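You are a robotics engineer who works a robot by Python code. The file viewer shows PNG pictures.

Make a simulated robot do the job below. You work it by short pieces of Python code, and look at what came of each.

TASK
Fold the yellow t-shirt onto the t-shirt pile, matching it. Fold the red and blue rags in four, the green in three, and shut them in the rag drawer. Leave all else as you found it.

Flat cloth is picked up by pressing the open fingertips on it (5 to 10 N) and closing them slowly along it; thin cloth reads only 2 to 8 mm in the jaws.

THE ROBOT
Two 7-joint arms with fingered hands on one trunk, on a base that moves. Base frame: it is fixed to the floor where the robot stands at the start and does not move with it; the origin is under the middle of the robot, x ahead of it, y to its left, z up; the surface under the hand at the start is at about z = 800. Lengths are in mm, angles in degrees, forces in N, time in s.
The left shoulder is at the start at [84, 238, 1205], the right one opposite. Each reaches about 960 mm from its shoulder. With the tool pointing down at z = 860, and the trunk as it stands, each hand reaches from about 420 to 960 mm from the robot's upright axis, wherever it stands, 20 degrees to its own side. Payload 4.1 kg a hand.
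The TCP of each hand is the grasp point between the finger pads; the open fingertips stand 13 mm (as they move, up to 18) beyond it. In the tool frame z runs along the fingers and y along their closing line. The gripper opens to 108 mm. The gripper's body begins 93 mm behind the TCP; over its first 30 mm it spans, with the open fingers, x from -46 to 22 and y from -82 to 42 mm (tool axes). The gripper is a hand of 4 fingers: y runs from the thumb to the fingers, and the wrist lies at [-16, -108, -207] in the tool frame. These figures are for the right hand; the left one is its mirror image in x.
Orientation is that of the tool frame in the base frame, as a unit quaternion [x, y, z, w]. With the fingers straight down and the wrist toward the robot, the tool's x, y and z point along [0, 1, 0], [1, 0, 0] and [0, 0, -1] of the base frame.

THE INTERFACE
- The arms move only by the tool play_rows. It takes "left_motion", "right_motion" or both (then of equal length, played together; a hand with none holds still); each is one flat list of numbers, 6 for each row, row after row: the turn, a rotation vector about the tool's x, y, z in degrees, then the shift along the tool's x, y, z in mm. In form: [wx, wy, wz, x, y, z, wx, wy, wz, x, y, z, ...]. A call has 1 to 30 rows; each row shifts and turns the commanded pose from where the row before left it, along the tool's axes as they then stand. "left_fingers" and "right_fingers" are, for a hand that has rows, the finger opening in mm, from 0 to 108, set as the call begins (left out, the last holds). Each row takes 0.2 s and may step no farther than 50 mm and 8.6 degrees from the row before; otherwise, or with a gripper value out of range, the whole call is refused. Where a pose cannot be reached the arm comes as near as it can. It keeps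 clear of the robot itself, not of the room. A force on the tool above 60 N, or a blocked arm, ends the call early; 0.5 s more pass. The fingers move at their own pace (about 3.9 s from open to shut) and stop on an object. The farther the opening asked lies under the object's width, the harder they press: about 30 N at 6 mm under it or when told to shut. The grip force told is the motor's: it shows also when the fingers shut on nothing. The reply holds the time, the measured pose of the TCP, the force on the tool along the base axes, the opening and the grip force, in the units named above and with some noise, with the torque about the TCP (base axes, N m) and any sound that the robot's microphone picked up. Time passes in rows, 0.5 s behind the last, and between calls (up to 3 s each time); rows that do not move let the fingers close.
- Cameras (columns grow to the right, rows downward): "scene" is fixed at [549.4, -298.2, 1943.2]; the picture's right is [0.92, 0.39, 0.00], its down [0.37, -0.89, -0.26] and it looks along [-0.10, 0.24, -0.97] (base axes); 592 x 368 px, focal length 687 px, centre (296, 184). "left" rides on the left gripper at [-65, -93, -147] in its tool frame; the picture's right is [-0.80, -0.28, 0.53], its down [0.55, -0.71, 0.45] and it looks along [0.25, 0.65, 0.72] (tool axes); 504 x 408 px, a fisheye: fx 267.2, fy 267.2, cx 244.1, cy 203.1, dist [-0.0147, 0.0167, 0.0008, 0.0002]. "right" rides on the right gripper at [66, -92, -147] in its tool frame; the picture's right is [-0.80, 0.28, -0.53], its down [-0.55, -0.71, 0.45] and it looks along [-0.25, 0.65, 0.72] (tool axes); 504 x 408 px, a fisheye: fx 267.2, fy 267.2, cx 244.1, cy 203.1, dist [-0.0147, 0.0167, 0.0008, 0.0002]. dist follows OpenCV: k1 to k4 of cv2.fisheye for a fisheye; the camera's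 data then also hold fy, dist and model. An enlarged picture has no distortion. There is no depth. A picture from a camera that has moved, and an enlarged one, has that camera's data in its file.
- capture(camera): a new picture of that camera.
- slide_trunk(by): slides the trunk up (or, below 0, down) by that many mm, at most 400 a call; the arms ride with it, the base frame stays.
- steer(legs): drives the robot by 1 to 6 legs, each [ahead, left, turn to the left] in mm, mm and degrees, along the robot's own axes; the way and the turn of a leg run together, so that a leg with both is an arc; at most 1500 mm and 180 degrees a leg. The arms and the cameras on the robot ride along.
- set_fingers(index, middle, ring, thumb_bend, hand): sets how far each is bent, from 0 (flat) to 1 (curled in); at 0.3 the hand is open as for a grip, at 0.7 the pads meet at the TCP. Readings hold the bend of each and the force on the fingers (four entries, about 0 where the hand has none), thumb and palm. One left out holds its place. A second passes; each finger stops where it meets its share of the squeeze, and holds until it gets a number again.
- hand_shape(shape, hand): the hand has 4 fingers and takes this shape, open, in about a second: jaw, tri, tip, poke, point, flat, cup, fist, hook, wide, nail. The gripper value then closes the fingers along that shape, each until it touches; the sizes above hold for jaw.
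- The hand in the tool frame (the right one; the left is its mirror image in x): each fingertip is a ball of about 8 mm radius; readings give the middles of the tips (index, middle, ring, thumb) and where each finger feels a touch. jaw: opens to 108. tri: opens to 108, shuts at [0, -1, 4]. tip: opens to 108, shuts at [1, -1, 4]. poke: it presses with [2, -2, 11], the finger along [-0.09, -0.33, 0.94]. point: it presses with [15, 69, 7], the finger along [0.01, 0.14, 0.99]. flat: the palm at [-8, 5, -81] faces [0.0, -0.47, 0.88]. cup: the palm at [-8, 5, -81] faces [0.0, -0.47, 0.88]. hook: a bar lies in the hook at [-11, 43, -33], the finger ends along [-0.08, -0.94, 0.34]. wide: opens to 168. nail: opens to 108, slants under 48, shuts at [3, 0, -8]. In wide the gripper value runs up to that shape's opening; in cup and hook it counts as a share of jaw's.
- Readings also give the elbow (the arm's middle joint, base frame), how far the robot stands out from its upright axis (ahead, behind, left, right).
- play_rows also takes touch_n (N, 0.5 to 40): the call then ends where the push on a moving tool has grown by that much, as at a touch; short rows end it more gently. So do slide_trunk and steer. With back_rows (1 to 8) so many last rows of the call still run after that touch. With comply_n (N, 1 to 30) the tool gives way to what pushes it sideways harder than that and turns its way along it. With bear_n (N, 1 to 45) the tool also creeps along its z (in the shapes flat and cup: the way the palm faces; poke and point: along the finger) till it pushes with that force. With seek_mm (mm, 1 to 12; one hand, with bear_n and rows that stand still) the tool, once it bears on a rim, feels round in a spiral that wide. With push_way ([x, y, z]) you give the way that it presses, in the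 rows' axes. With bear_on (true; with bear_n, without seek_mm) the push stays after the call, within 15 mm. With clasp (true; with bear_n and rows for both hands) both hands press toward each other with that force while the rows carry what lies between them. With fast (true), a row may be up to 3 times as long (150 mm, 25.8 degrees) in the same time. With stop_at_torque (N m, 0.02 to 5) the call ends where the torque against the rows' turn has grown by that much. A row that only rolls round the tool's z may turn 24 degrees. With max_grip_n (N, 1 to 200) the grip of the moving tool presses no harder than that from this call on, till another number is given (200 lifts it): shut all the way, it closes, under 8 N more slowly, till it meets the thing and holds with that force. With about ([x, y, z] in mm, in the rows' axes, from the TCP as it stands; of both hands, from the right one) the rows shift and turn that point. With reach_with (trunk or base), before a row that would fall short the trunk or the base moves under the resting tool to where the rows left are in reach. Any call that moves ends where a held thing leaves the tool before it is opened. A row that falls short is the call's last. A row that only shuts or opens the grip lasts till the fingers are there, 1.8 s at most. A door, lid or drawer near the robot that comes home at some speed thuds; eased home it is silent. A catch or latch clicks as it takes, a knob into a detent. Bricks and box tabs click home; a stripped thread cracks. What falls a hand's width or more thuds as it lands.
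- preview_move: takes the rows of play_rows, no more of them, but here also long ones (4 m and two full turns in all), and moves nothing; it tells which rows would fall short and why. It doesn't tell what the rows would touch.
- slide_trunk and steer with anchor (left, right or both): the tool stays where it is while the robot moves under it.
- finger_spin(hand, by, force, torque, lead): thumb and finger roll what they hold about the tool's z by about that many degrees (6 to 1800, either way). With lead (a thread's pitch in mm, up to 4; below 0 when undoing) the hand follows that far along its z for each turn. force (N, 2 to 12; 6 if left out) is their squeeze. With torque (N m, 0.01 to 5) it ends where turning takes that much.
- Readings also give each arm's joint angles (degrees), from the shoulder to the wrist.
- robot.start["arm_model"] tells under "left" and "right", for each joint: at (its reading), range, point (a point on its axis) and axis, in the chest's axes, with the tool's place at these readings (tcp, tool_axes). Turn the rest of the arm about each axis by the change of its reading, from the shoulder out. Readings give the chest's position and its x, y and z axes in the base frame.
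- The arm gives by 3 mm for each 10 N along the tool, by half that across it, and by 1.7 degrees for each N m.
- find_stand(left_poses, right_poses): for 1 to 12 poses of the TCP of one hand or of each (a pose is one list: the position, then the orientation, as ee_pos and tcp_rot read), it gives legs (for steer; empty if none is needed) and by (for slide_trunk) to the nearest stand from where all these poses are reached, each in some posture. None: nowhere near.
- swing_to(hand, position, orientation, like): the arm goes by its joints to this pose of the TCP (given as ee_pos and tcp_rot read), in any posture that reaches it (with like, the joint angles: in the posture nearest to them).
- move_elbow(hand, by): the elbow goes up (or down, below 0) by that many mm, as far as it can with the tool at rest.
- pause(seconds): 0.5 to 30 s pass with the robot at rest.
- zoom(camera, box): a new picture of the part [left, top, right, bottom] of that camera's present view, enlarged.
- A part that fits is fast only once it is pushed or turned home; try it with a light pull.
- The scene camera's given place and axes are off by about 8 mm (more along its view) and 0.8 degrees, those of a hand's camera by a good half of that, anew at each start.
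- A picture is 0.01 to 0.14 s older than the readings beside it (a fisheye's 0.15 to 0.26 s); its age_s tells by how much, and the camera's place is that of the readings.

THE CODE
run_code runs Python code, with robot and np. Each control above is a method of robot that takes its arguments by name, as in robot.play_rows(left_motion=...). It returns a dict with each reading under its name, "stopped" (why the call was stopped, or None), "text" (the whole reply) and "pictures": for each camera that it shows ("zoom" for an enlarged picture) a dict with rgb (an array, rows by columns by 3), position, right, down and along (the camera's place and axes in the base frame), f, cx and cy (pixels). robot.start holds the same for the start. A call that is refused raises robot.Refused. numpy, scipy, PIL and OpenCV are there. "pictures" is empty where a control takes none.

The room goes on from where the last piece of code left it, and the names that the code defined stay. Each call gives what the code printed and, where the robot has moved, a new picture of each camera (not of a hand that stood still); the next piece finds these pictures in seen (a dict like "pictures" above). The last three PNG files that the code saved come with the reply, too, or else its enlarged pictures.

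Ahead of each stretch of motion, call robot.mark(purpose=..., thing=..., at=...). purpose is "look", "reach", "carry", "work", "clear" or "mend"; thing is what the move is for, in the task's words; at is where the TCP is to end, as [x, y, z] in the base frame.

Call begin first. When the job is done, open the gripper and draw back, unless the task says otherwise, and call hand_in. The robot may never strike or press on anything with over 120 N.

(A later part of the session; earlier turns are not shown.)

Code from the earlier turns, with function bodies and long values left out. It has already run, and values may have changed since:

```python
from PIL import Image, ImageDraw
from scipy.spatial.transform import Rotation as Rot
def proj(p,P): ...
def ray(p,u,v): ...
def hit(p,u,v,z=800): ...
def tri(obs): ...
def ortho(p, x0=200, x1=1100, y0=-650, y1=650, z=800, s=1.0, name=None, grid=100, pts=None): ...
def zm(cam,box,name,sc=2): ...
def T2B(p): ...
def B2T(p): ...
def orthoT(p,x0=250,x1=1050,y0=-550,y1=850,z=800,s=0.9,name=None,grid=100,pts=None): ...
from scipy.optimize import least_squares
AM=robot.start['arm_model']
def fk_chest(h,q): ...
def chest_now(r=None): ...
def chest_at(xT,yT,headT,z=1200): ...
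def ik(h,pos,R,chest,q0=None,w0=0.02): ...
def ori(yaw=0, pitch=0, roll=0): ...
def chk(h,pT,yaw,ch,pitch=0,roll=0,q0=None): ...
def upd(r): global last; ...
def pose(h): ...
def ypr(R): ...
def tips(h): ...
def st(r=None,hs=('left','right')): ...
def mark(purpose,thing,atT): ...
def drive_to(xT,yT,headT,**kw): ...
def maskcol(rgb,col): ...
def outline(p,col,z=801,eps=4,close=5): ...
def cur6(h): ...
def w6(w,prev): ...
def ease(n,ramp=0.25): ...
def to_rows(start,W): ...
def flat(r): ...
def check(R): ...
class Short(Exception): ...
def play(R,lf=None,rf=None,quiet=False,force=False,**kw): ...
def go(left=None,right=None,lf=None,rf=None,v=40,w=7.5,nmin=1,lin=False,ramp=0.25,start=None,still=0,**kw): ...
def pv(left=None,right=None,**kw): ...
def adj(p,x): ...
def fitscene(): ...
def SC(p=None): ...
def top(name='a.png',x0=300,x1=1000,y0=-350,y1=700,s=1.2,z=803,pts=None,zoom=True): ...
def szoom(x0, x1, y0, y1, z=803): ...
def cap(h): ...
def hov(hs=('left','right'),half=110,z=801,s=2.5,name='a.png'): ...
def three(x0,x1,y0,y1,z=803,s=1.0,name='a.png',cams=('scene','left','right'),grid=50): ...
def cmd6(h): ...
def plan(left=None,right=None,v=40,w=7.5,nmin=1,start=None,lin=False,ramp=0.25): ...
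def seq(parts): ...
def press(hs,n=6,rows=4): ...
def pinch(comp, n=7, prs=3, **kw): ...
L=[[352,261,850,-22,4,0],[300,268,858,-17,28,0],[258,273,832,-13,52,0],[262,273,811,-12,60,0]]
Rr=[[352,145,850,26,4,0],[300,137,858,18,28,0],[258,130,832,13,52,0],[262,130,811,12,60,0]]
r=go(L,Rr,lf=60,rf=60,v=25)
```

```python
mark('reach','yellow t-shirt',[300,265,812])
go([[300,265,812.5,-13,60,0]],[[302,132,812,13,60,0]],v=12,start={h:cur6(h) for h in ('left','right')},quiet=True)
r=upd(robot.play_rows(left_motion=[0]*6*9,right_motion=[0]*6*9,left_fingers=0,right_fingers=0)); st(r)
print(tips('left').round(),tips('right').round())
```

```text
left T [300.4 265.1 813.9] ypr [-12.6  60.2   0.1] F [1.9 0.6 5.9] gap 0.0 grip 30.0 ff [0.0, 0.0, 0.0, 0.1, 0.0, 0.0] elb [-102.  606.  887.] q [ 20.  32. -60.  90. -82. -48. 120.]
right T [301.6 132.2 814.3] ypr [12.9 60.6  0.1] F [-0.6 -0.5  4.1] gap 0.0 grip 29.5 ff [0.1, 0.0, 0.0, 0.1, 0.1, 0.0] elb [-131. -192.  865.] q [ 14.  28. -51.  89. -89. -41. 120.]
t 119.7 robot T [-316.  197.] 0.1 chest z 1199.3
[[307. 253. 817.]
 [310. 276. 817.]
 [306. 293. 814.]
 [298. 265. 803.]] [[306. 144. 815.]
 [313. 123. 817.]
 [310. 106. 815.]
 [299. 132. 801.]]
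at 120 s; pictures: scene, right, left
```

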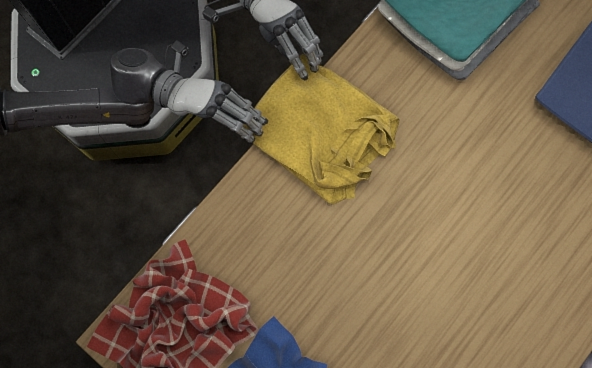

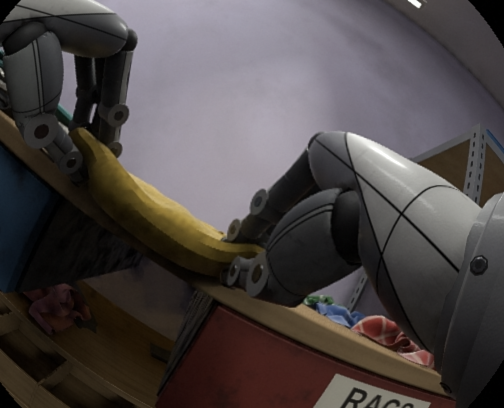

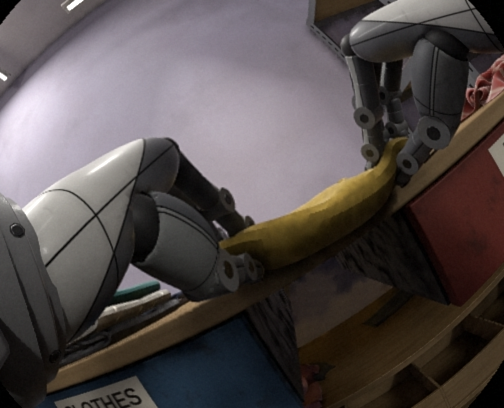

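```python
def margin(h,q):
    rg=np.array(AM[h]['range']); return float(np.min(np.minimum(q-rg[:,0],rg[:,1]-q)))
def evalstand(ch,paths,q0s,verbose=False):
    out={}
    for h,ps in paths.items():
        q=q0s[h]; worst=1e9; ez=[]; 
        for w in ps:
            q,e,ea,pts=ik(h,T2B(w[:3]),ori(*w[3:]),ch,q)
            m=margin(h,q)-e-3*ea; worst=min(worst,m); ez.append(B2T(pts[3]).round().tolist())
            if verbose: print(h,w,q.round(),round(e),ez[-1])
        out[h]=(round(worst),min(x[2] for x in ez))
    return out
q0s={'left':[50,39,-70,102,30,-70,59],'right':[50,36,-63,101,32,-70,48]}
paths={'left':[[480,690,1090,-100,0,0],[480,570,980,-100,0,0],[480,455,880,-100,0,0]],'right':[[345,690,1090,-68,0,0],[345,570,980,-68,0,0],[345,455,880,-68,0,0]]}
for (x,y,a) in [(-60,850,-45),(-100,900,-45),(-60,950,-60),(0,1000,-60),(-150,800,-30),(-100,800,-45),(-30,1000,-70)]:
    for z in [1300,1400]:
        print((x,y,a,z),evalstand(chest_at(x,y,a,z),paths,q0s))
```

```text
(-60, 850, -45, 1300) {'left': (6, 1145.0), 'right': (0, 1245.0)}
(-60, 850, -45, 1400) {'left': (10, 1220.0), 'right': (0, 1272.0)}
(-100, 900, -45, 1300) {'left': (17, 1132.0), 'right': (0, 1220.0)}
(-100, 900, -45, 1400) {'left': (20, 1209.0), 'right': (0, 1243.0)}
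(-60, 950, -60, 1300) {'left': (6, 1187.0), 'right': (0, 1193.0)}
(-60, 950, -60, 1400) {'left': (11, 1249.0), 'right': (0, 1212.0)}
(0, 1000, -60, 1300) {'left': (4, 1163.0), 'right': (0, 1199.0)}
(0, 1000, -60, 1400) {'left': (9, 1224.0), 'right': (0, 1223.0)}
(-150, 800, -30, 1300) {'left': (30, 1115.0), 'right': (0, 1238.0)}
(-150, 800, -30, 1400) {'left': (33, 1193.0), 'right': (0, 1260.0)}
(-100, 800, -45, 1300) {'left': (11, 1055.0), 'right': (0, 1235.0)}
(-100, 800, -45, 1400) {'left': (13, 1221.0), 'right': (0, 1256.0)}
(-30, 1000, -70, 1300) {'left': (4, 1046.0), 'right': (0, 1164.0)}
(-30, 1000, -70, 1400) {'left': (9, 1265.0), 'right': (0, 1176.0)}
at 120 s; pictures: none, as the robot has not moved
```

```python
def ik2(h,pos,R,chest,q0):
    cp,cR=chest; pl=cR.T@(np.array(pos)-cp); Rl=cR.T@R
    rg=np.array(AM[h]['range']); q0=np.clip(np.array(q0,float),rg[:,0]+1,rg[:,1]-1)
    def f(q):
        p,Rr,_=fk_chest(h,q); m=np.minimum(q-rg[:,0],rg[:,1]-q)
        return np.r_[p-pl,np.degrees(Rot.from_matrix(Rl.T@Rr).as_rotvec())*3,0.01*(q-q0),0.03*np.maximum(0,25-m)]
    s=least_squares(f,q0,bounds=(rg[:,0],rg[:,1]),max_nfev=60)
    e=f(s.x); pts=fk_chest(h,s.x)[2]@cR.T+cp
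    return s.x,np.linalg.norm(e[:3]),np.linalg.norm(e[3:6])/3,pts
ik=ik2
paths={'left':[[480,690,1090,-105,0,0],[480,570,980,-105,0,0],[480,455,880,-105,0,0]],'right':[[345,690,1090,-70,0,0],[345,570,980,-70,0,0],[345,455,880,-70,0,0]]}
for (x,y,a) in [(-150,850,-30),(-100,950,-45),(0,1080,-55),(100,1150,-70),(400,1200,-90)]:
    for z in [1300,1420]:
        print((x,y,a,z),evalstand(chest_at(x,y,a,z),paths,q0s))
evalstand(chest_at(-100,950,-45,1420),paths,q0s,True)
evalstand(chest_at(100,1150,-70,1350),paths,q0s,True)
```

```text
(-150, 850, -30, 1300) {'left': (36, 1138.0), 'right': (15, 1284.0)}
(-150, 850, -30, 1420) {'left': (4, 1245.0), 'right': (9, 1295.0)}
(-100, 950, -45, 1300) {'left': (25, 1136.0), 'right': (15, 1268.0)}
(-100, 950, -45, 1420) {'left': (29, 1232.0), 'right': (12, 1285.0)}
(0, 1080, -55, 1300) {'left': (20, 1152.0), 'right': (14, 1238.0)}
(0, 1080, -55, 1420) {'left': (11, 1250.0), 'right': (10, 1254.0)}
(100, 1150, -70, 1300) {'left': (10, 1151.0), 'right': (15, 1199.0)}
(100, 1150, -70, 1420) {'left': (17, 1218.0), 'right': (13, 1222.0)}
(400, 1200, -90, 1300) {'left': (2, 1125.0), 'right': (4, 1125.0)}
(400, 1200, -90, 1420) {'left': (10, 1188.0), 'right': (12, 1178.0)}
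left [480, 690, 1090, -105, 0, 0] [ 44.  65. -54. 115.  76. -49.  -5.] 0 [493.0, 1131.0, 1331.0]
left [480, 570, 980, -105, 0, 0] [ 49.  43. -62.  89.  71. -45. -12.] 0 [468.0, 1002.0, 1256.0]
left [480, 455, 880, -105, 0, 0] [ 57.  12. -56.  35.  85. -42. -45.] 0 [363.0, 823.0, 1232.0]
right [345, 690, 1090, -70, 0, 0] [  84.    9.  -95.  108.   54. -103.  144.] 0 [113.0, 506.0, 1379.0]
right [345, 570, 980, -70, 0, 0] [  76.   17. -106.   98.   42.  -86.  137.] 0 [63.0, 460.0, 1334.0]
right [345, 455, 880, -70, 0, 0] [  69.   18. -112.   77.   36.  -66.  129.] 0 [32.0, 454.0, 1285.0]
left [480, 690, 1090, -105, 0, 0] [ 49.  70. -59. 132.  51. -58.  44.] 0 [723.0, 1069.0, 1297.0]
left [480, 570, 980, -105, 0, 0] [ 51.  51. -66. 103.  48. -49.  34.] 0 [669.0, 978.0, 1223.0]
left [480, 455, 880, -105, 0, 0] [ 57.  30. -70.  63.  59. -37.  15.] 0 [567.0, 881.0, 1185.0]
right [345, 690, 1090, -70, 0, 0] [  76.   25.  -83.  124.   41. -101.  112.] 0 [-5.0, 617.0, 1290.0]
right [345, 570, 980, -70, 0, 0] [ 70.  28. -89. 103.  32. -78. 101.] 0 [-40.0, 621.0, 1250.0]
right [345, 455, 880, -70, 0, 0] [ 66.  21. -93.  71.  32. -55.  91.] 0 [-13.0, 642.0, 1209.0]
at 120 s; pictures: none, as the robot has not moved
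```

```python
mark('carry','yellow t-shirt',[405,266,1100])
L=[[306,265,845,-13,54,0],[345,266,905,-15,34,0],[405,266,968,-18,8,0]]
Rr=[[307,132,845,13,54,0],[345,131,905,15,34,0],[405,131,968,18,8,0]]
r=go(L,Rr,v=22,w=6,start={h:cur6(h) for h in ('left','right')})
r=upd(robot.slide_trunk(by=130)); st(r)
zm('scene',[270,40,430,200],'z0.png',2)
zm('left',[180,120,420,360],'z1.png',1.6)
```

```text
left T [405.2 265.2 966.4] ypr [-18.3   8.2   0. ] F [ 1.1  0.  -1.3] gap 0.0 grip 29.7 ff [0.0, 0.0, 0.1, 0.0, 0.1, 0.0] elb [  92.  605. 1093.] q [ 61.  41. -60. 105.  36. -69.  58.]
right T [406.1 132.1 965.7] ypr [18.1  7.5 -0.1] F [ 0.9  0.9 -0.3] gap 0.0 grip 30.4 ff [0.0, 0.1, 0.1, 0.0, 0.0, 0.0] elb [  88. -187. 1050.] q [ 55.  35. -50. 104.  33. -76.  50.]
t 123.6 robot T [-316.  197.] 0.1 chest z 1199.1
left T [ 405.9  265.2 1095. ] ypr [-18.3   8.2   0. ] F [ 2.   0.4 -0.3] gap 0.0 grip 30.2 ff [0.1, 0.0, 0.0, 0.1, 0.1, 0.1] elb [  93.  606. 1227.] q [ 61.  41. -61. 105.  36. -69.  58.]
right T [ 405.7  132.1 1093.8] ypr [18.1  7.5 -0.1] F [2.4 0.3 0.1] gap 0.0 grip 29.7 ff [0.0, 0.1, 0.0, 0.2, 0.1, 0.0] elb [  88. -189. 1182.] q [ 56.  35. -51. 104.  33. -75.  51.]
t 125.8 robot T [-316.  197.] 0.1 chest z 1329.1
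at 126 s; pictures: scene, right, left, z0.png, z1.png
```

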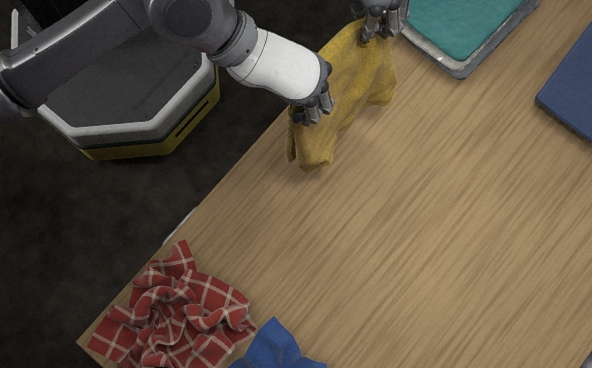

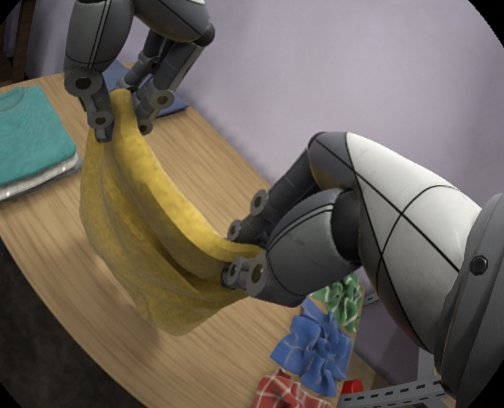

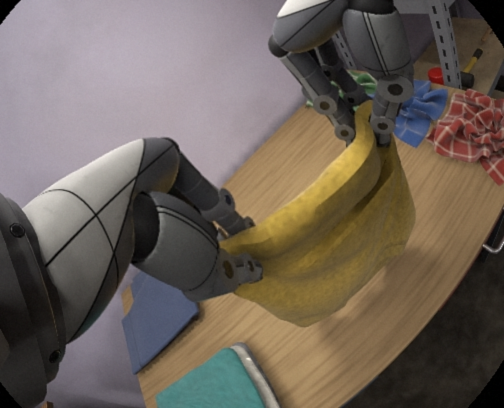

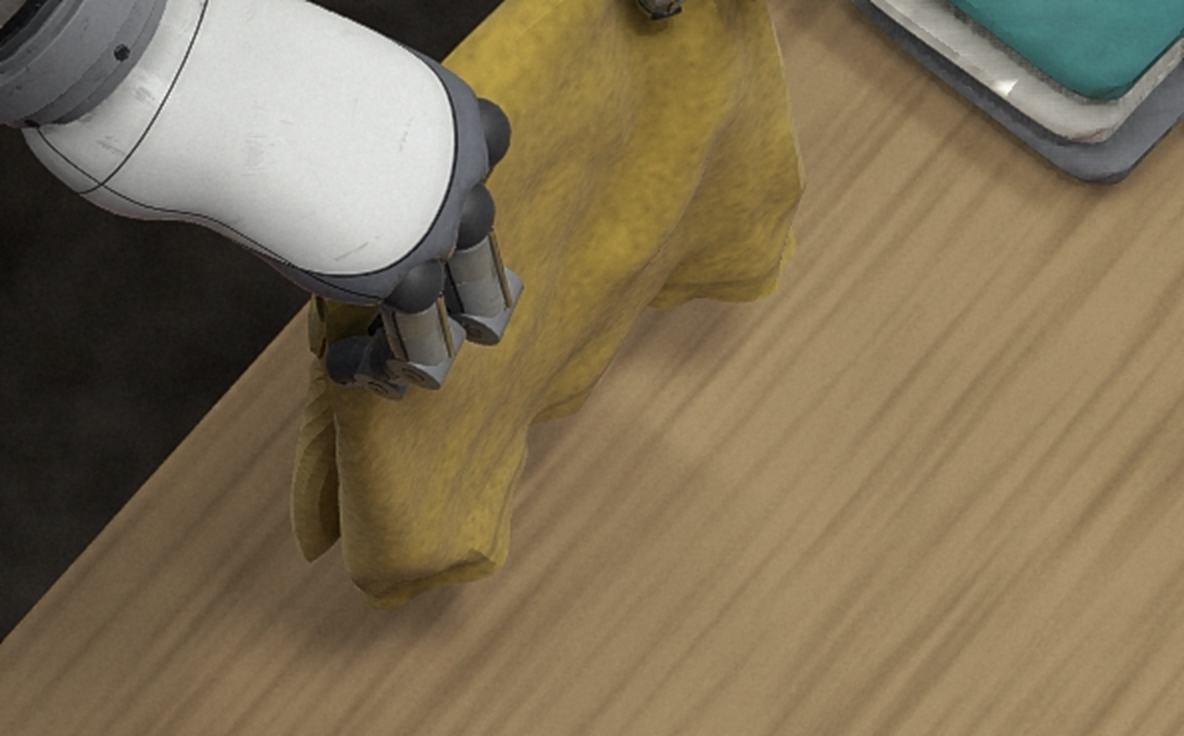

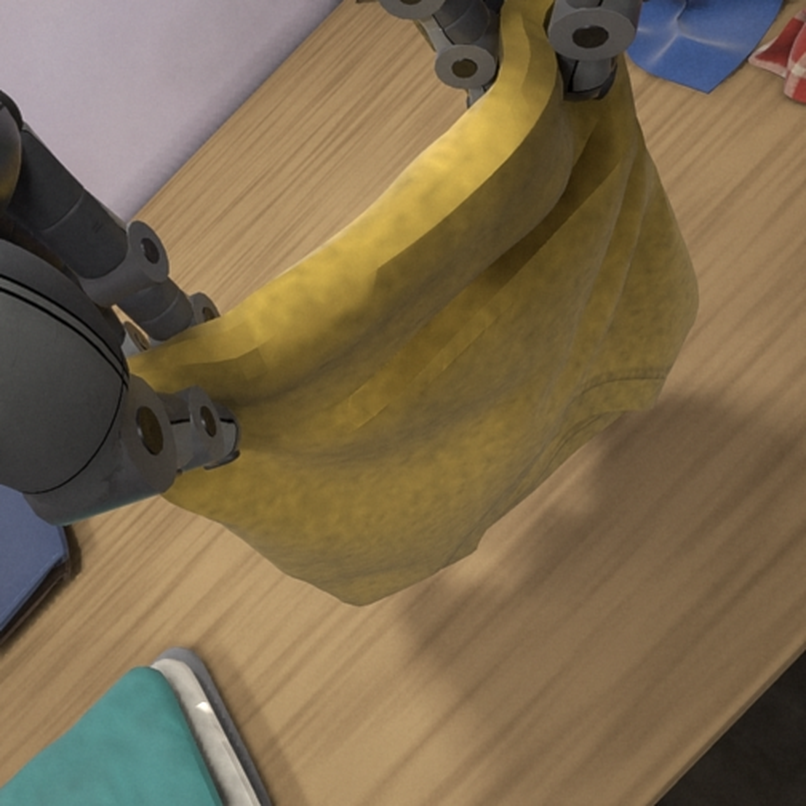

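```python
PL=robot.zoom(camera='left',box=[80,300,320,408])['pictures']['zoom']; PR=robot.zoom(camera='right',box=[0,40,150,230])['pictures']['zoom']
a=[np.array(orthoT(q,260,580,380,740,848,1.5,grid=50)) for q in (PL,PR,szoom(300,560,400,700))]
Image.fromarray(np.hstack(a)).save('a.png')
for q in (PL,PR): print(outline(q,'teal',848))
mark('carry','yellow t-shirt',[440,515,1095])
r=drive_to(130,1170,-70); st(r)
```

```text
[(527, 655), (492, 663), (482, 674), (441, 663), (395, 671), (331, 533), (327, 458), (332, 447), (415, 433), (496, 433), (512, 443), (523, 536)]
[(519, 653), (486, 658), (475, 669), (440, 658), (392, 665), (324, 502), (321, 456), (326, 444), (422, 429), (486, 429), (502, 436), (512, 456)]
leg [-205. 1122.] -70.1
  > cut short: leg 1
left T [ 451.4  527.5 1096.4] ypr [-87.7   7.7   0. ] F [ 1.  -1.  -0.1] gap 0.0 grip 30.3 ff [0.0, 0.1, 0.0, 0.1, 0.1, 0.0] elb [ 660.  939. 1229.] q [ 62.  41. -60. 105.  36. -69.  58.]
right T [ 326.5  480.5 1094.9] ypr [-51.5   7.5  -0. ] F [ 1.6 -2.2  1.8] gap 0.0 grip 29.7 ff [0.1, 0.0, 0.0, 0.1, 0.0, 0.0] elb [ -85.  667. 1183.] q [ 56.  35. -51. 104.  33. -76.  51.]
t 133.8 robot T [ 131. 1184.] -69.3 chest z 1329.1
at 134 s; pictures: scene, right, left, a.png
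```

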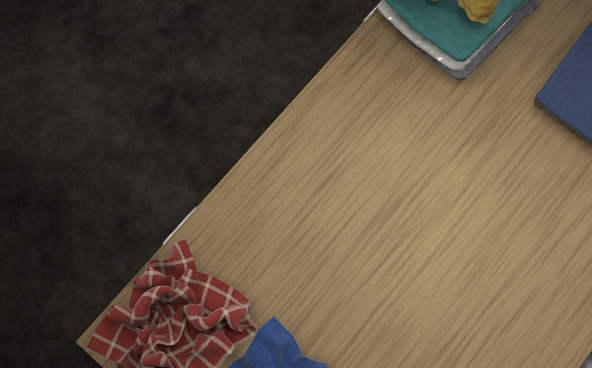

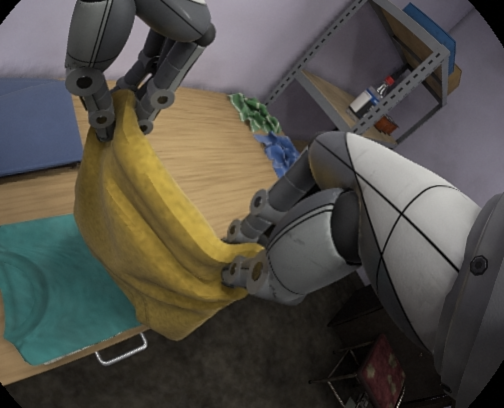

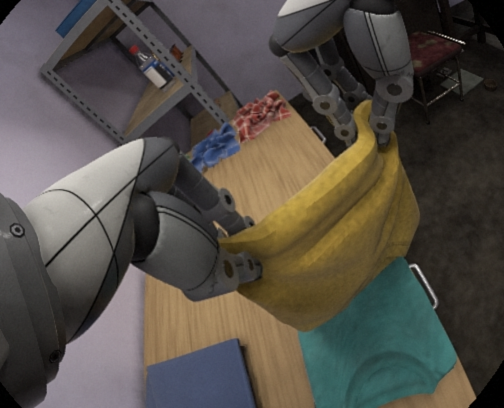

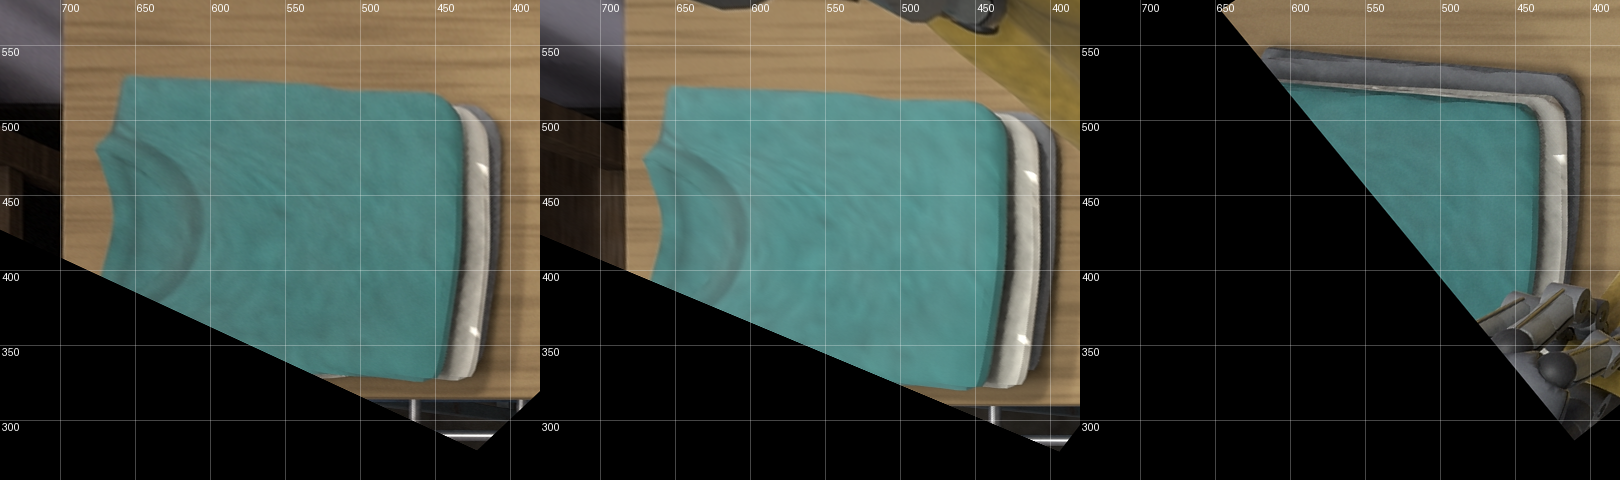

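```python
print(r['stopped']); print('\n'.join(l for l in r['text'].split('\n') if not l.startswith(('left_','right_'))))
PL2=zm('left',[230,230,480,408],'z0.png',2); PR2=zm('right',[0,170,230,400],'z1.png',2)
a=[np.array(orthoT(q,260,580,380,740,848,1.8,grid=50)) for q in (PL2,PR2)]
Image.fromarray(np.hstack(a)).save('a.png')
for q in (PL2,PR2): print(outline(q,'teal',848))
```

```text
None
time_s: 133.8
trunk travel left (down, up): [-836.0, 104.0]
robot x, y, heading: [463.6, 1097.7, -85.9]
stands out: [770.0, 290.0, 480.0, 460.0]
chest position: [465.5, 1088.2, 1329.1]
chest axes: [[0.0703, -0.9975, -0.005], [0.9975, 0.0703, -0.0001], [0.0005, -0.005, 1.0]]
cut short: leg 1
[(527, 646), (494, 658), (483, 670), (421, 661), (378, 675), (335, 655), (328, 638), (329, 486), (338, 482), (470, 518), (507, 520), (519, 515)]
[(522, 649), (487, 663), (477, 674), (415, 665), (369, 679), (358, 669), (335, 663), (326, 653), (326, 493), (362, 492), (430, 511), (443, 520), (517, 530)]
at 138 s; pictures: z0.png, z1.png, a.png
```

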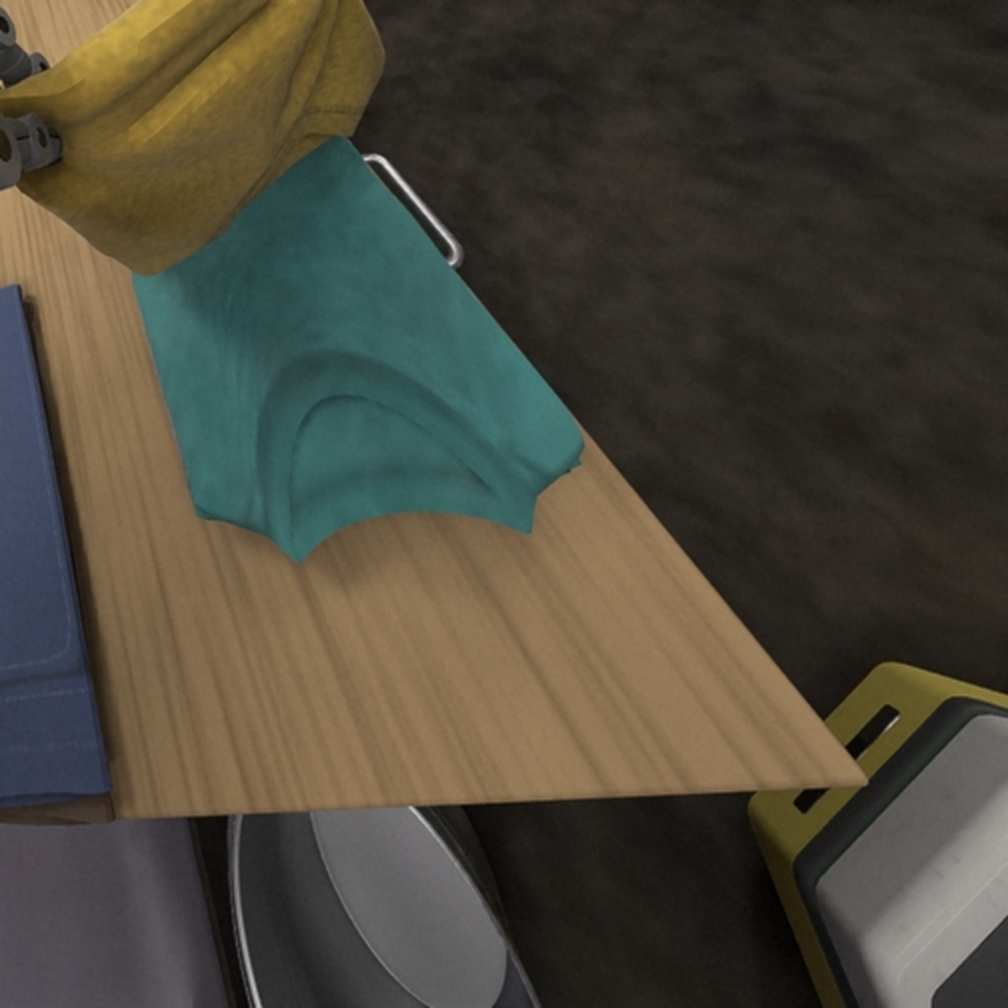

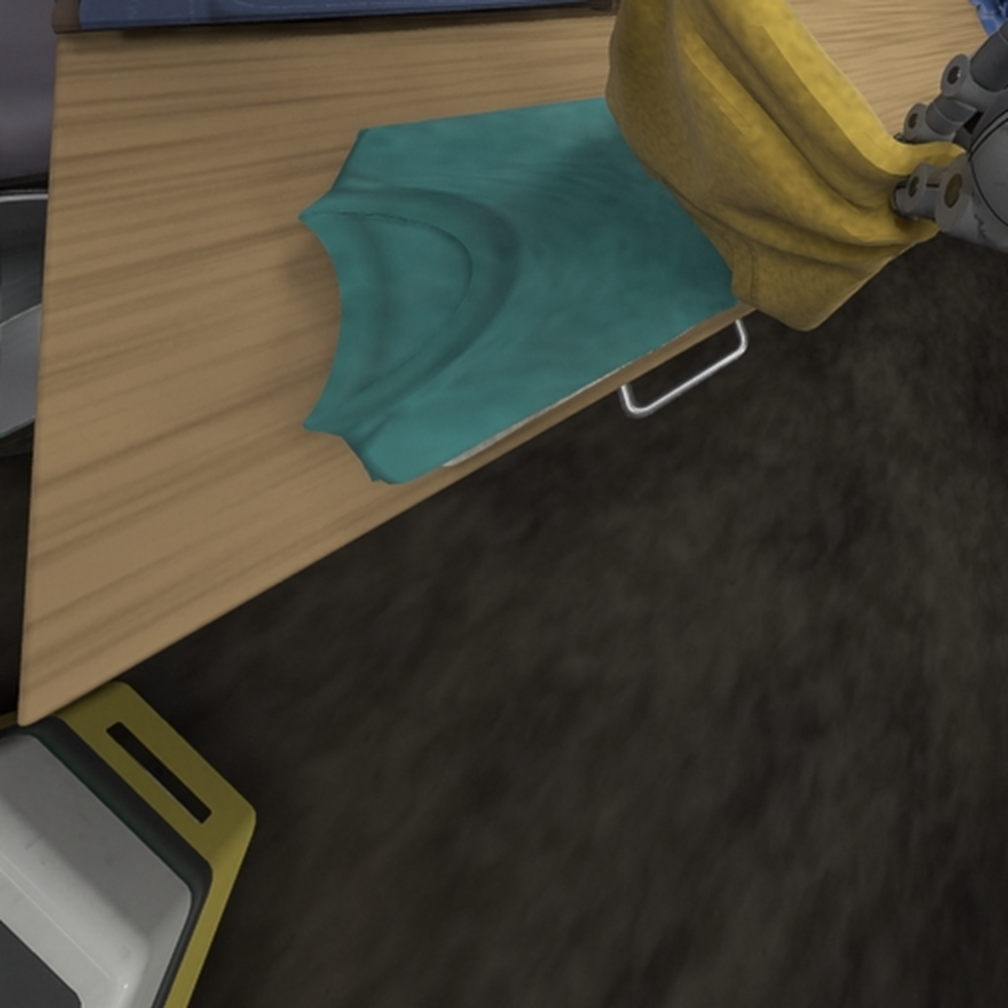

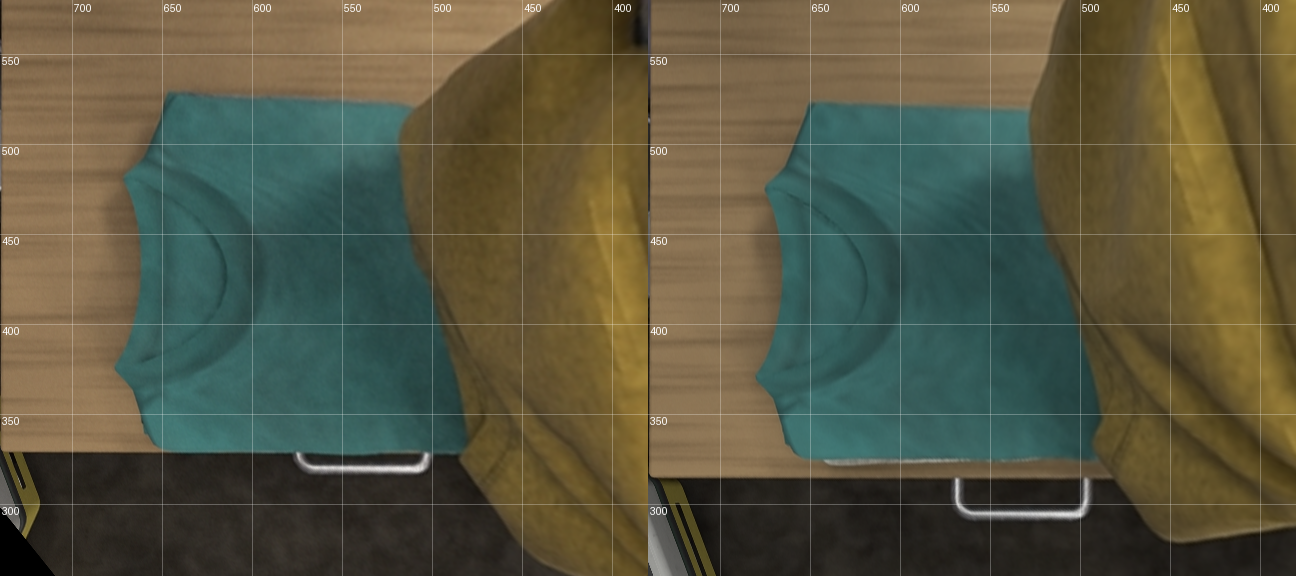

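```python
def pair(xc,yc,z,ang,half,dy,pitch=0):
    # both hands side by side, facing ang (table yaw); returns left,right poses
    a=np.radians(ang); l=np.array([-np.sin(a),np.cos(a)])
    return [xc+half*l[0],yc+half*l[1],z,ang-dy,pitch,0],[xc-half*l[0],yc-half*l[1],z,ang+dy,pitch,0]
def pairs(ws): 
    o=[pair(*w) for w in ws]; return [a for a,b in o],[b for a,b in o]
L,Rr=pairs([(412,620,1100,-83,67,18,4),(428,700,1085,-92,67,18,0)])
L2,R2=pairs([(427,672,1042,-92,67,18,0),(426,632,1020,-92,67,18,0),(425,600,1002,-92,67,18,0)])
mark('carry','yellow t-shirt',L2[-1][:3])
R=seq([dict(left=L,right=Rr,v=22,w=4),dict(left=L2,right=R2,v=13)])
r=play(R)
PL2=zm('left',[200,170,480,408],'z0.png',1.8); PR2=zm('right',[0,170,280,408],'z1.png',1.8)
a=[np.array(orthoT(q,260,580,440,780,856,1.8,grid=50)) for q in (PL2,PR2)]
Image.fromarray(np.hstack(a)).save('a.png')
```

```text
left T [ 492.   598.4 1001.6] ypr [-1.099e+02  1.000e-01 -3.000e-01] F [ 0.9 -0.1 -0.2] gap 0.0 grip 30.4 ff [0.1, 0.0, 0.0, 0.0, 0.1, 0.0] elb [ 702. 1003. 1218.] q [ 54.  50. -63. 107.  53. -54.  30.]
right T [ 358.6  602.8 1001.8] ypr [-74.    0.   -0.3] F [ 2.8 -1.5  0.8] gap 0.0 grip 30.4 ff [0.0, 0.0, 0.0, 0.0, 0.0, 0.0] elb [ -26.  660. 1198.] q [ 63.  29. -76. 109.  30. -92.  96.]
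t 144.3 robot T [ 131. 1184.] -69.3 chest z 1330.1
at 145 s; pictures: scene, right, left, z0.png, z1.png, a.png
```

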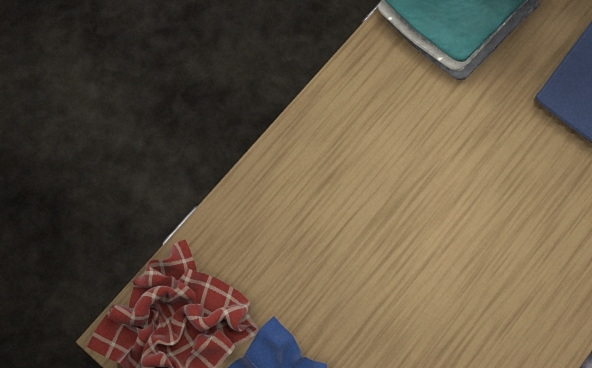

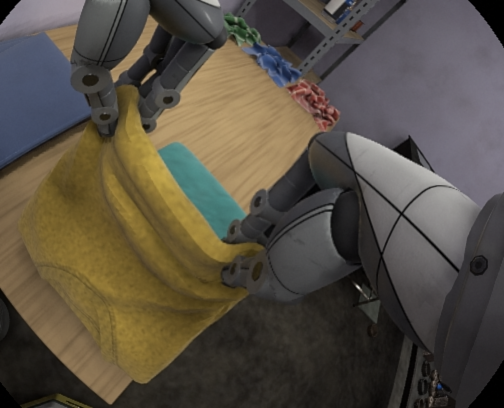

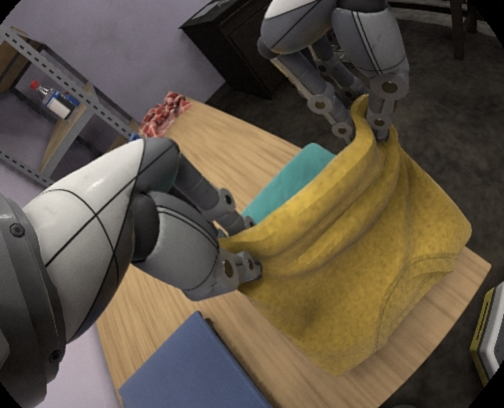

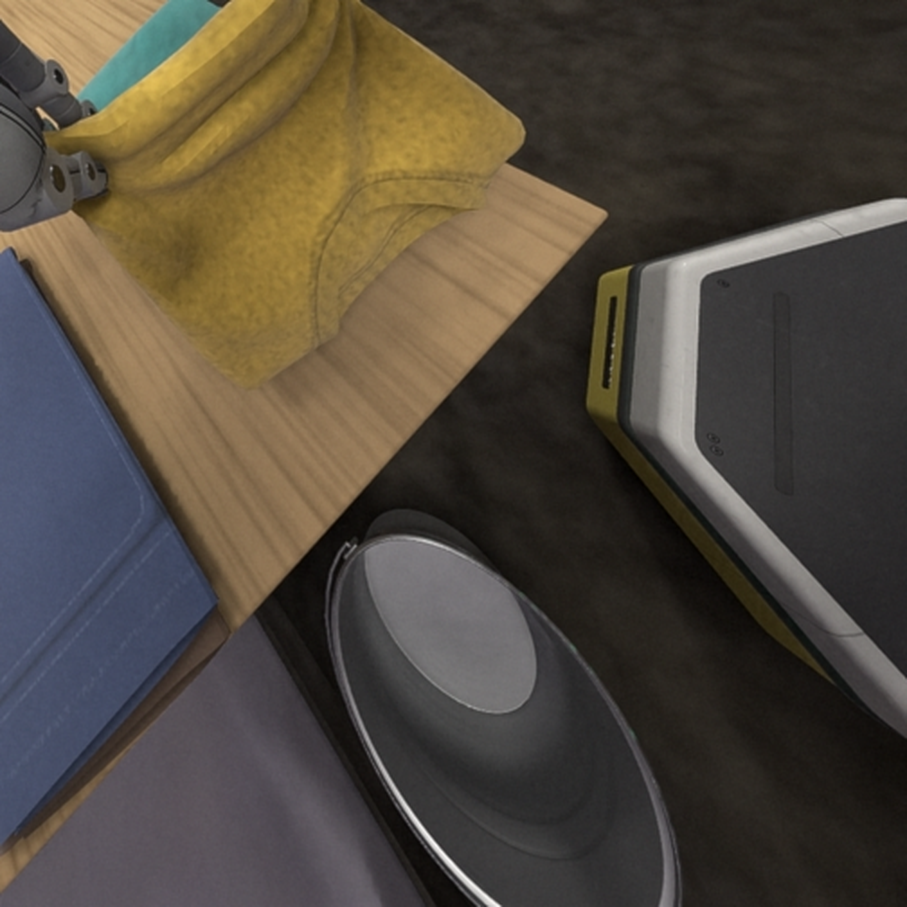

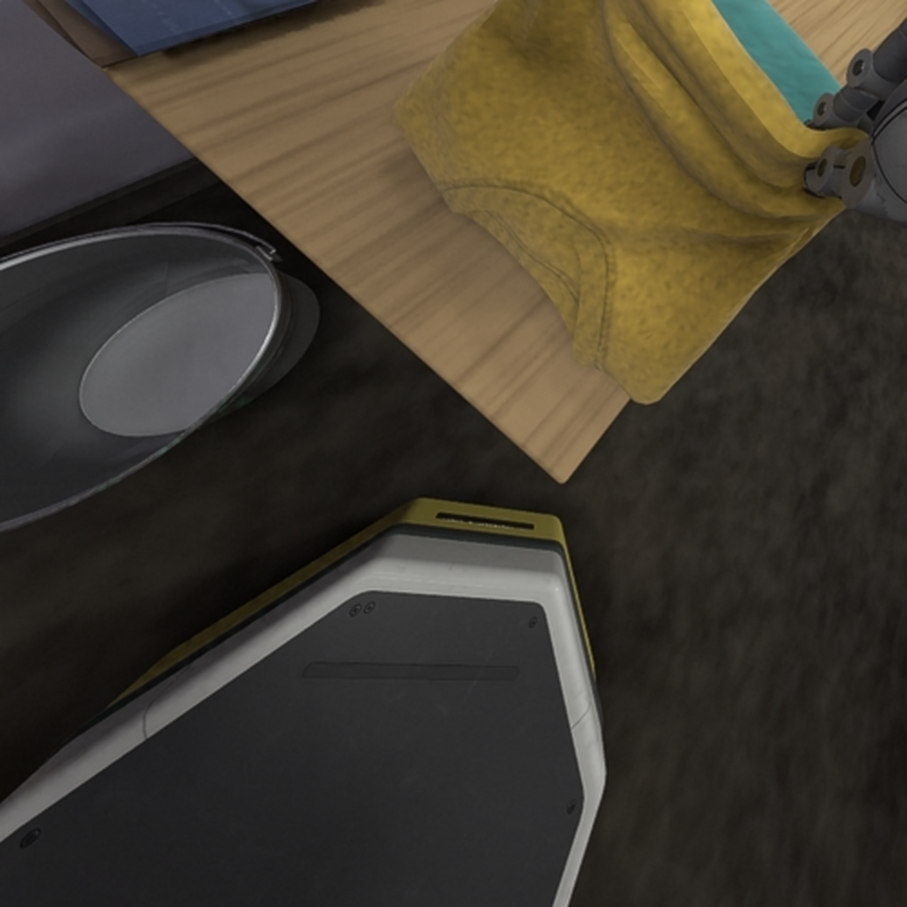

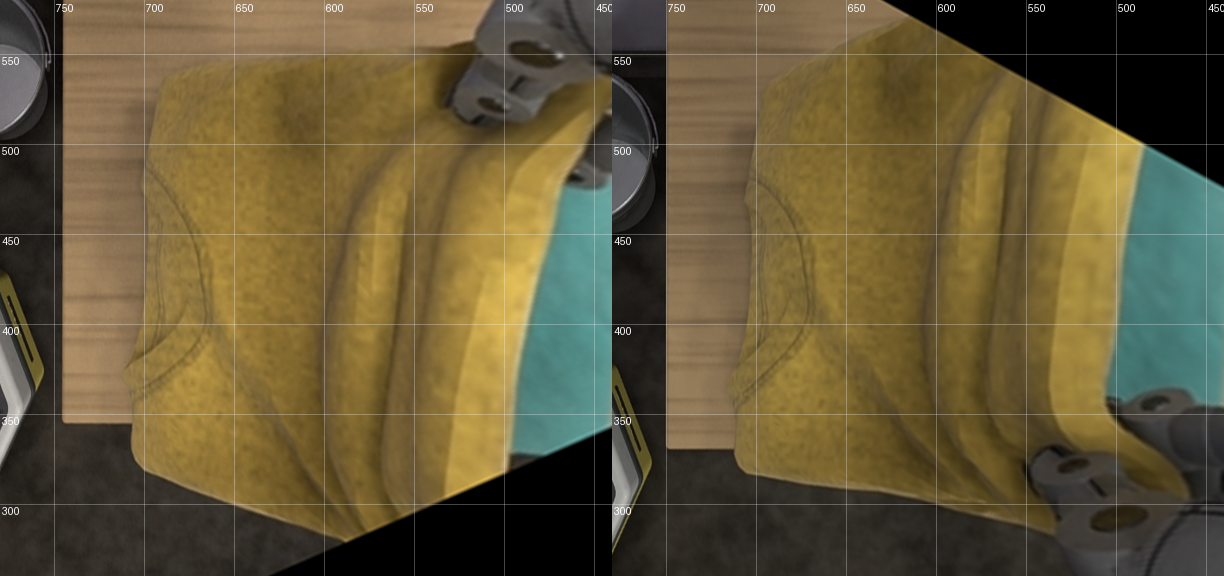

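```python
L2,R2=pairs([(424,556,995,-92,67,18,0),(423,515,955,-92,67,18,-2),(422,484,915,-92,67,18,-5)])
mark('carry','yellow t-shirt',L2[-1][:3])
r=go(L2,R2,v=13)
PL2=zm('left',[200,170,480,408],'z0.png',1.8); PR2=zm('right',[0,170,280,408],'z1.png',1.8)
a=[np.array(orthoT(q,260,580,400,780,862,1.7,grid=50)) for q in (PL2,PR2)]
Image.fromarray(np.hstack(a)).save('a.png')
```

```text
left T [488.  480.8 915.7] ypr [-110.1   -4.8    0.3] F [-0.4  0.3  0.7] gap 0.0 grip 30.7 ff [0.0, 0.0, 0.0, 0.0, 0.0, 0.0] elb [ 599.  897. 1196.] q [ 62.  30. -68.  68.  64. -48.  10.]
right T [355.4 486.4 914.7] ypr [-74.   -5.3   0.3] F [ 3.3 -0.9  1.2] gap 0.0 grip 30.4 ff [0.0, 0.1, 0.0, 0.0, 0.0, 0.1] elb [ -12.  667. 1185.] q [ 62.  26. -77.  81.  36. -69.  82.]
t 149.2 robot T [ 131. 1184.] -69.3 chest z 1329.4
at 150 s; pictures: scene, right, left, z0.png, z1.png, a.png
```

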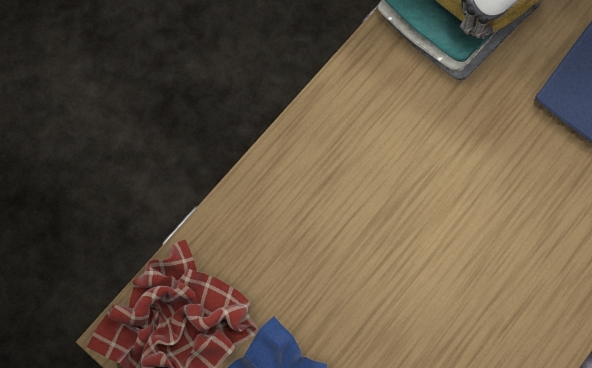

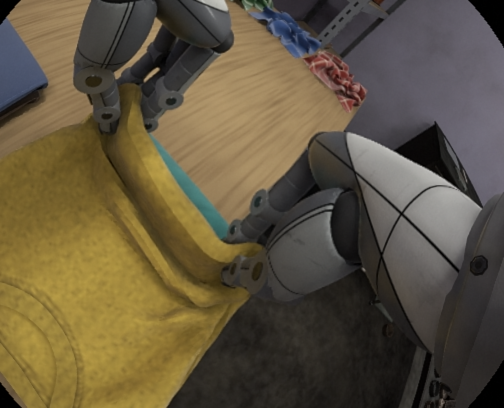

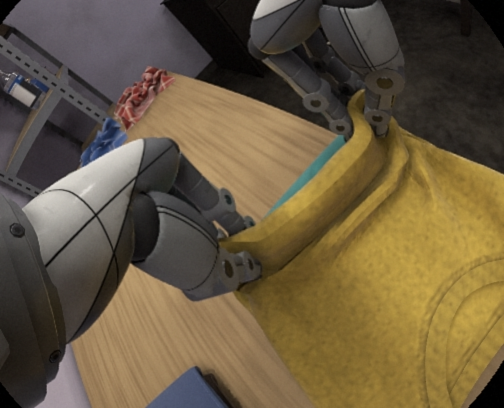

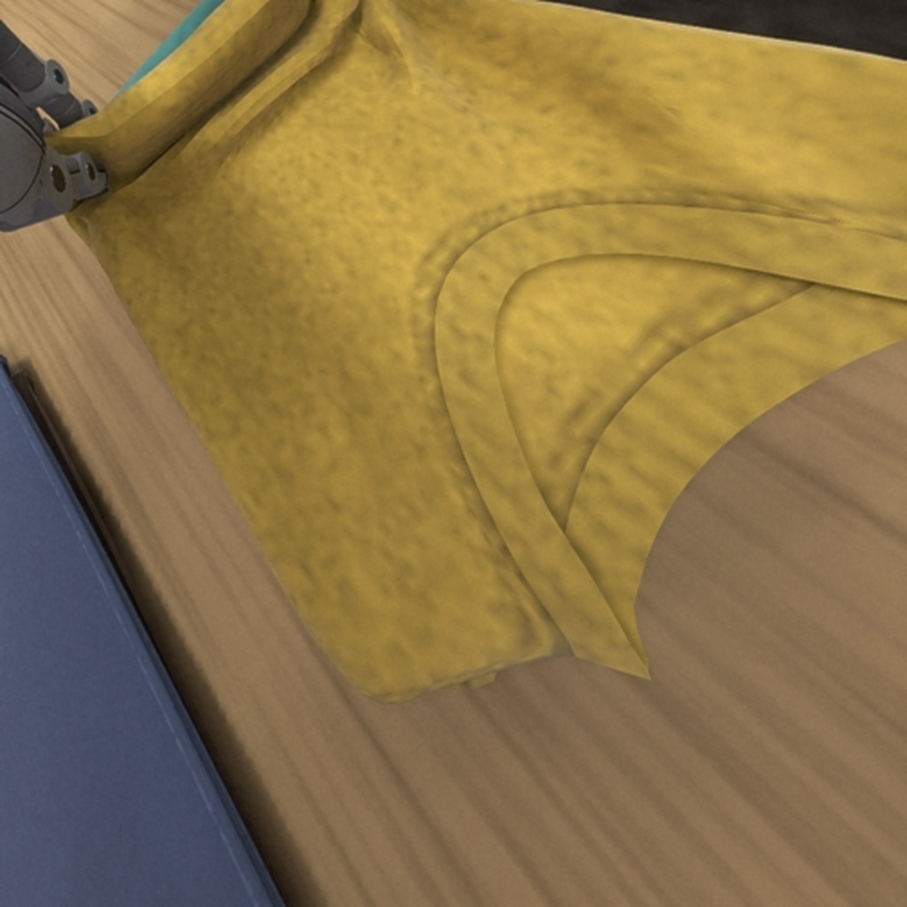

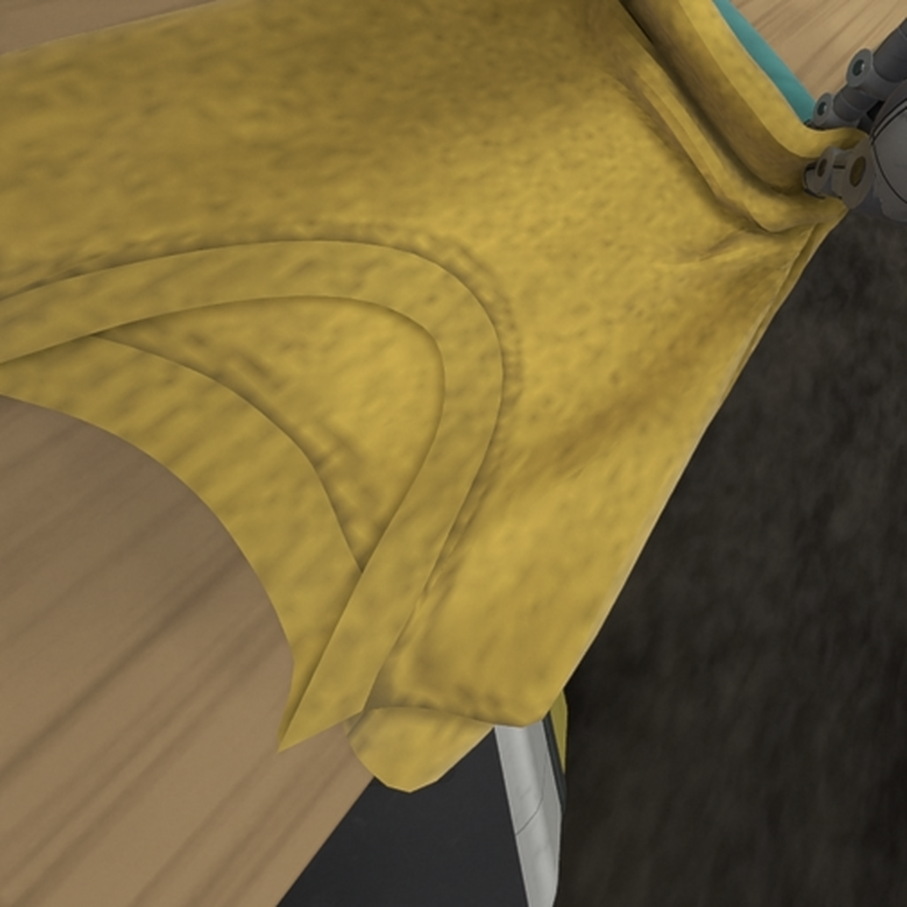

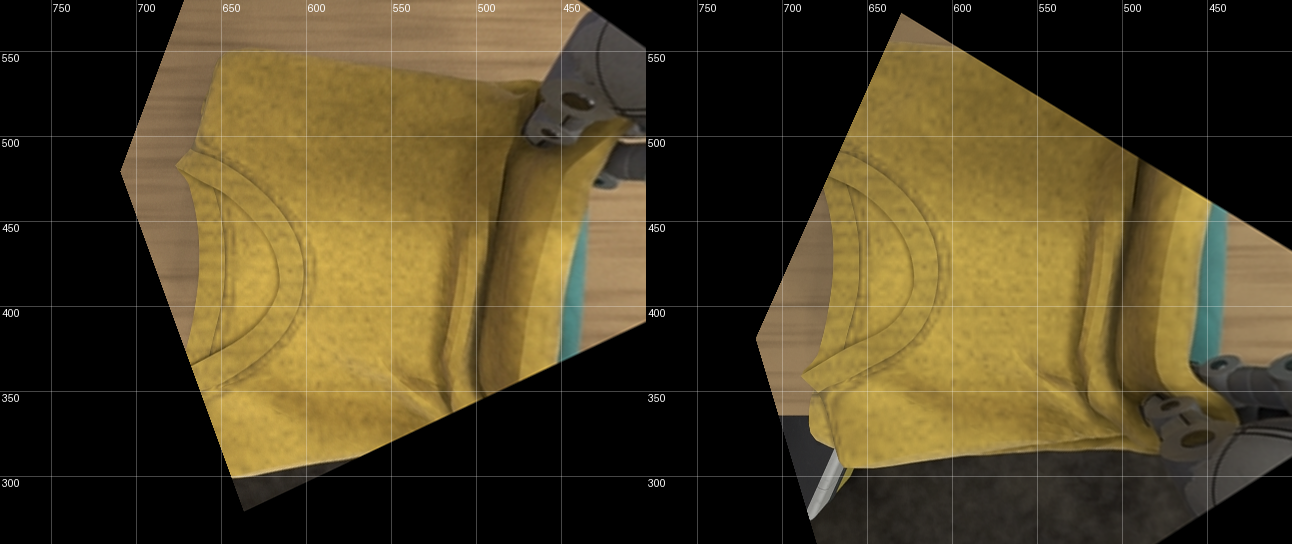

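```python
L2,R2=pairs([(422,467,881,-92,67,18,-10)])
mark('carry','yellow t-shirt',L2[-1][:3])
go(L2,R2,v=10,quiet=True)
La,Ra=pairs([(422,458,882,-92,69,18,-10)])
Lb,Rb=pairs([(421,432,892,-92,72,18,-8),(420,425,930,-90,75,18,-3),(420,470,1010,-88,80,18,0)])
mark('clear','yellow t-shirt',Lb[-1][:3])
R=seq([dict(left=La,right=Ra,nmin=6,ramp=0.01),dict(left=Lb,right=Rb,v=18,ramp=0.15)])
r=play(R,lf=40,rf=40)
PL2=zm('left',[200,170,480,408],'z0.png',1.8); PR2=zm('right',[0,170,280,408],'z1.png',1.8)
a=[np.array(orthoT(q,260,580,380,740,870,1.5,grid=50)) for q in (PL2,PR2,szoom(300,560,400,700))]
Image.fromarray(np.hstack(a)).save('a.png')
```

```text
Traceback (most recent call last):
  File "code58", line 9, in <module>
    r=play(R,lf=40,rf=40)
  File "code13", line 22, in play
    if bad and not force: raise Short(bad)
                          ^^^^^^^^^^^^^^^^
Short: ['left hand would fall short: row 8 (row 8: the arm is stretched; short by 8.0 mm and 0.0 degrees; another posture of the arm reaches the last pose; with reach_with the robot looks for a place from which the rows are in reach)']
at 152 s; pictures: scene, right, left
```

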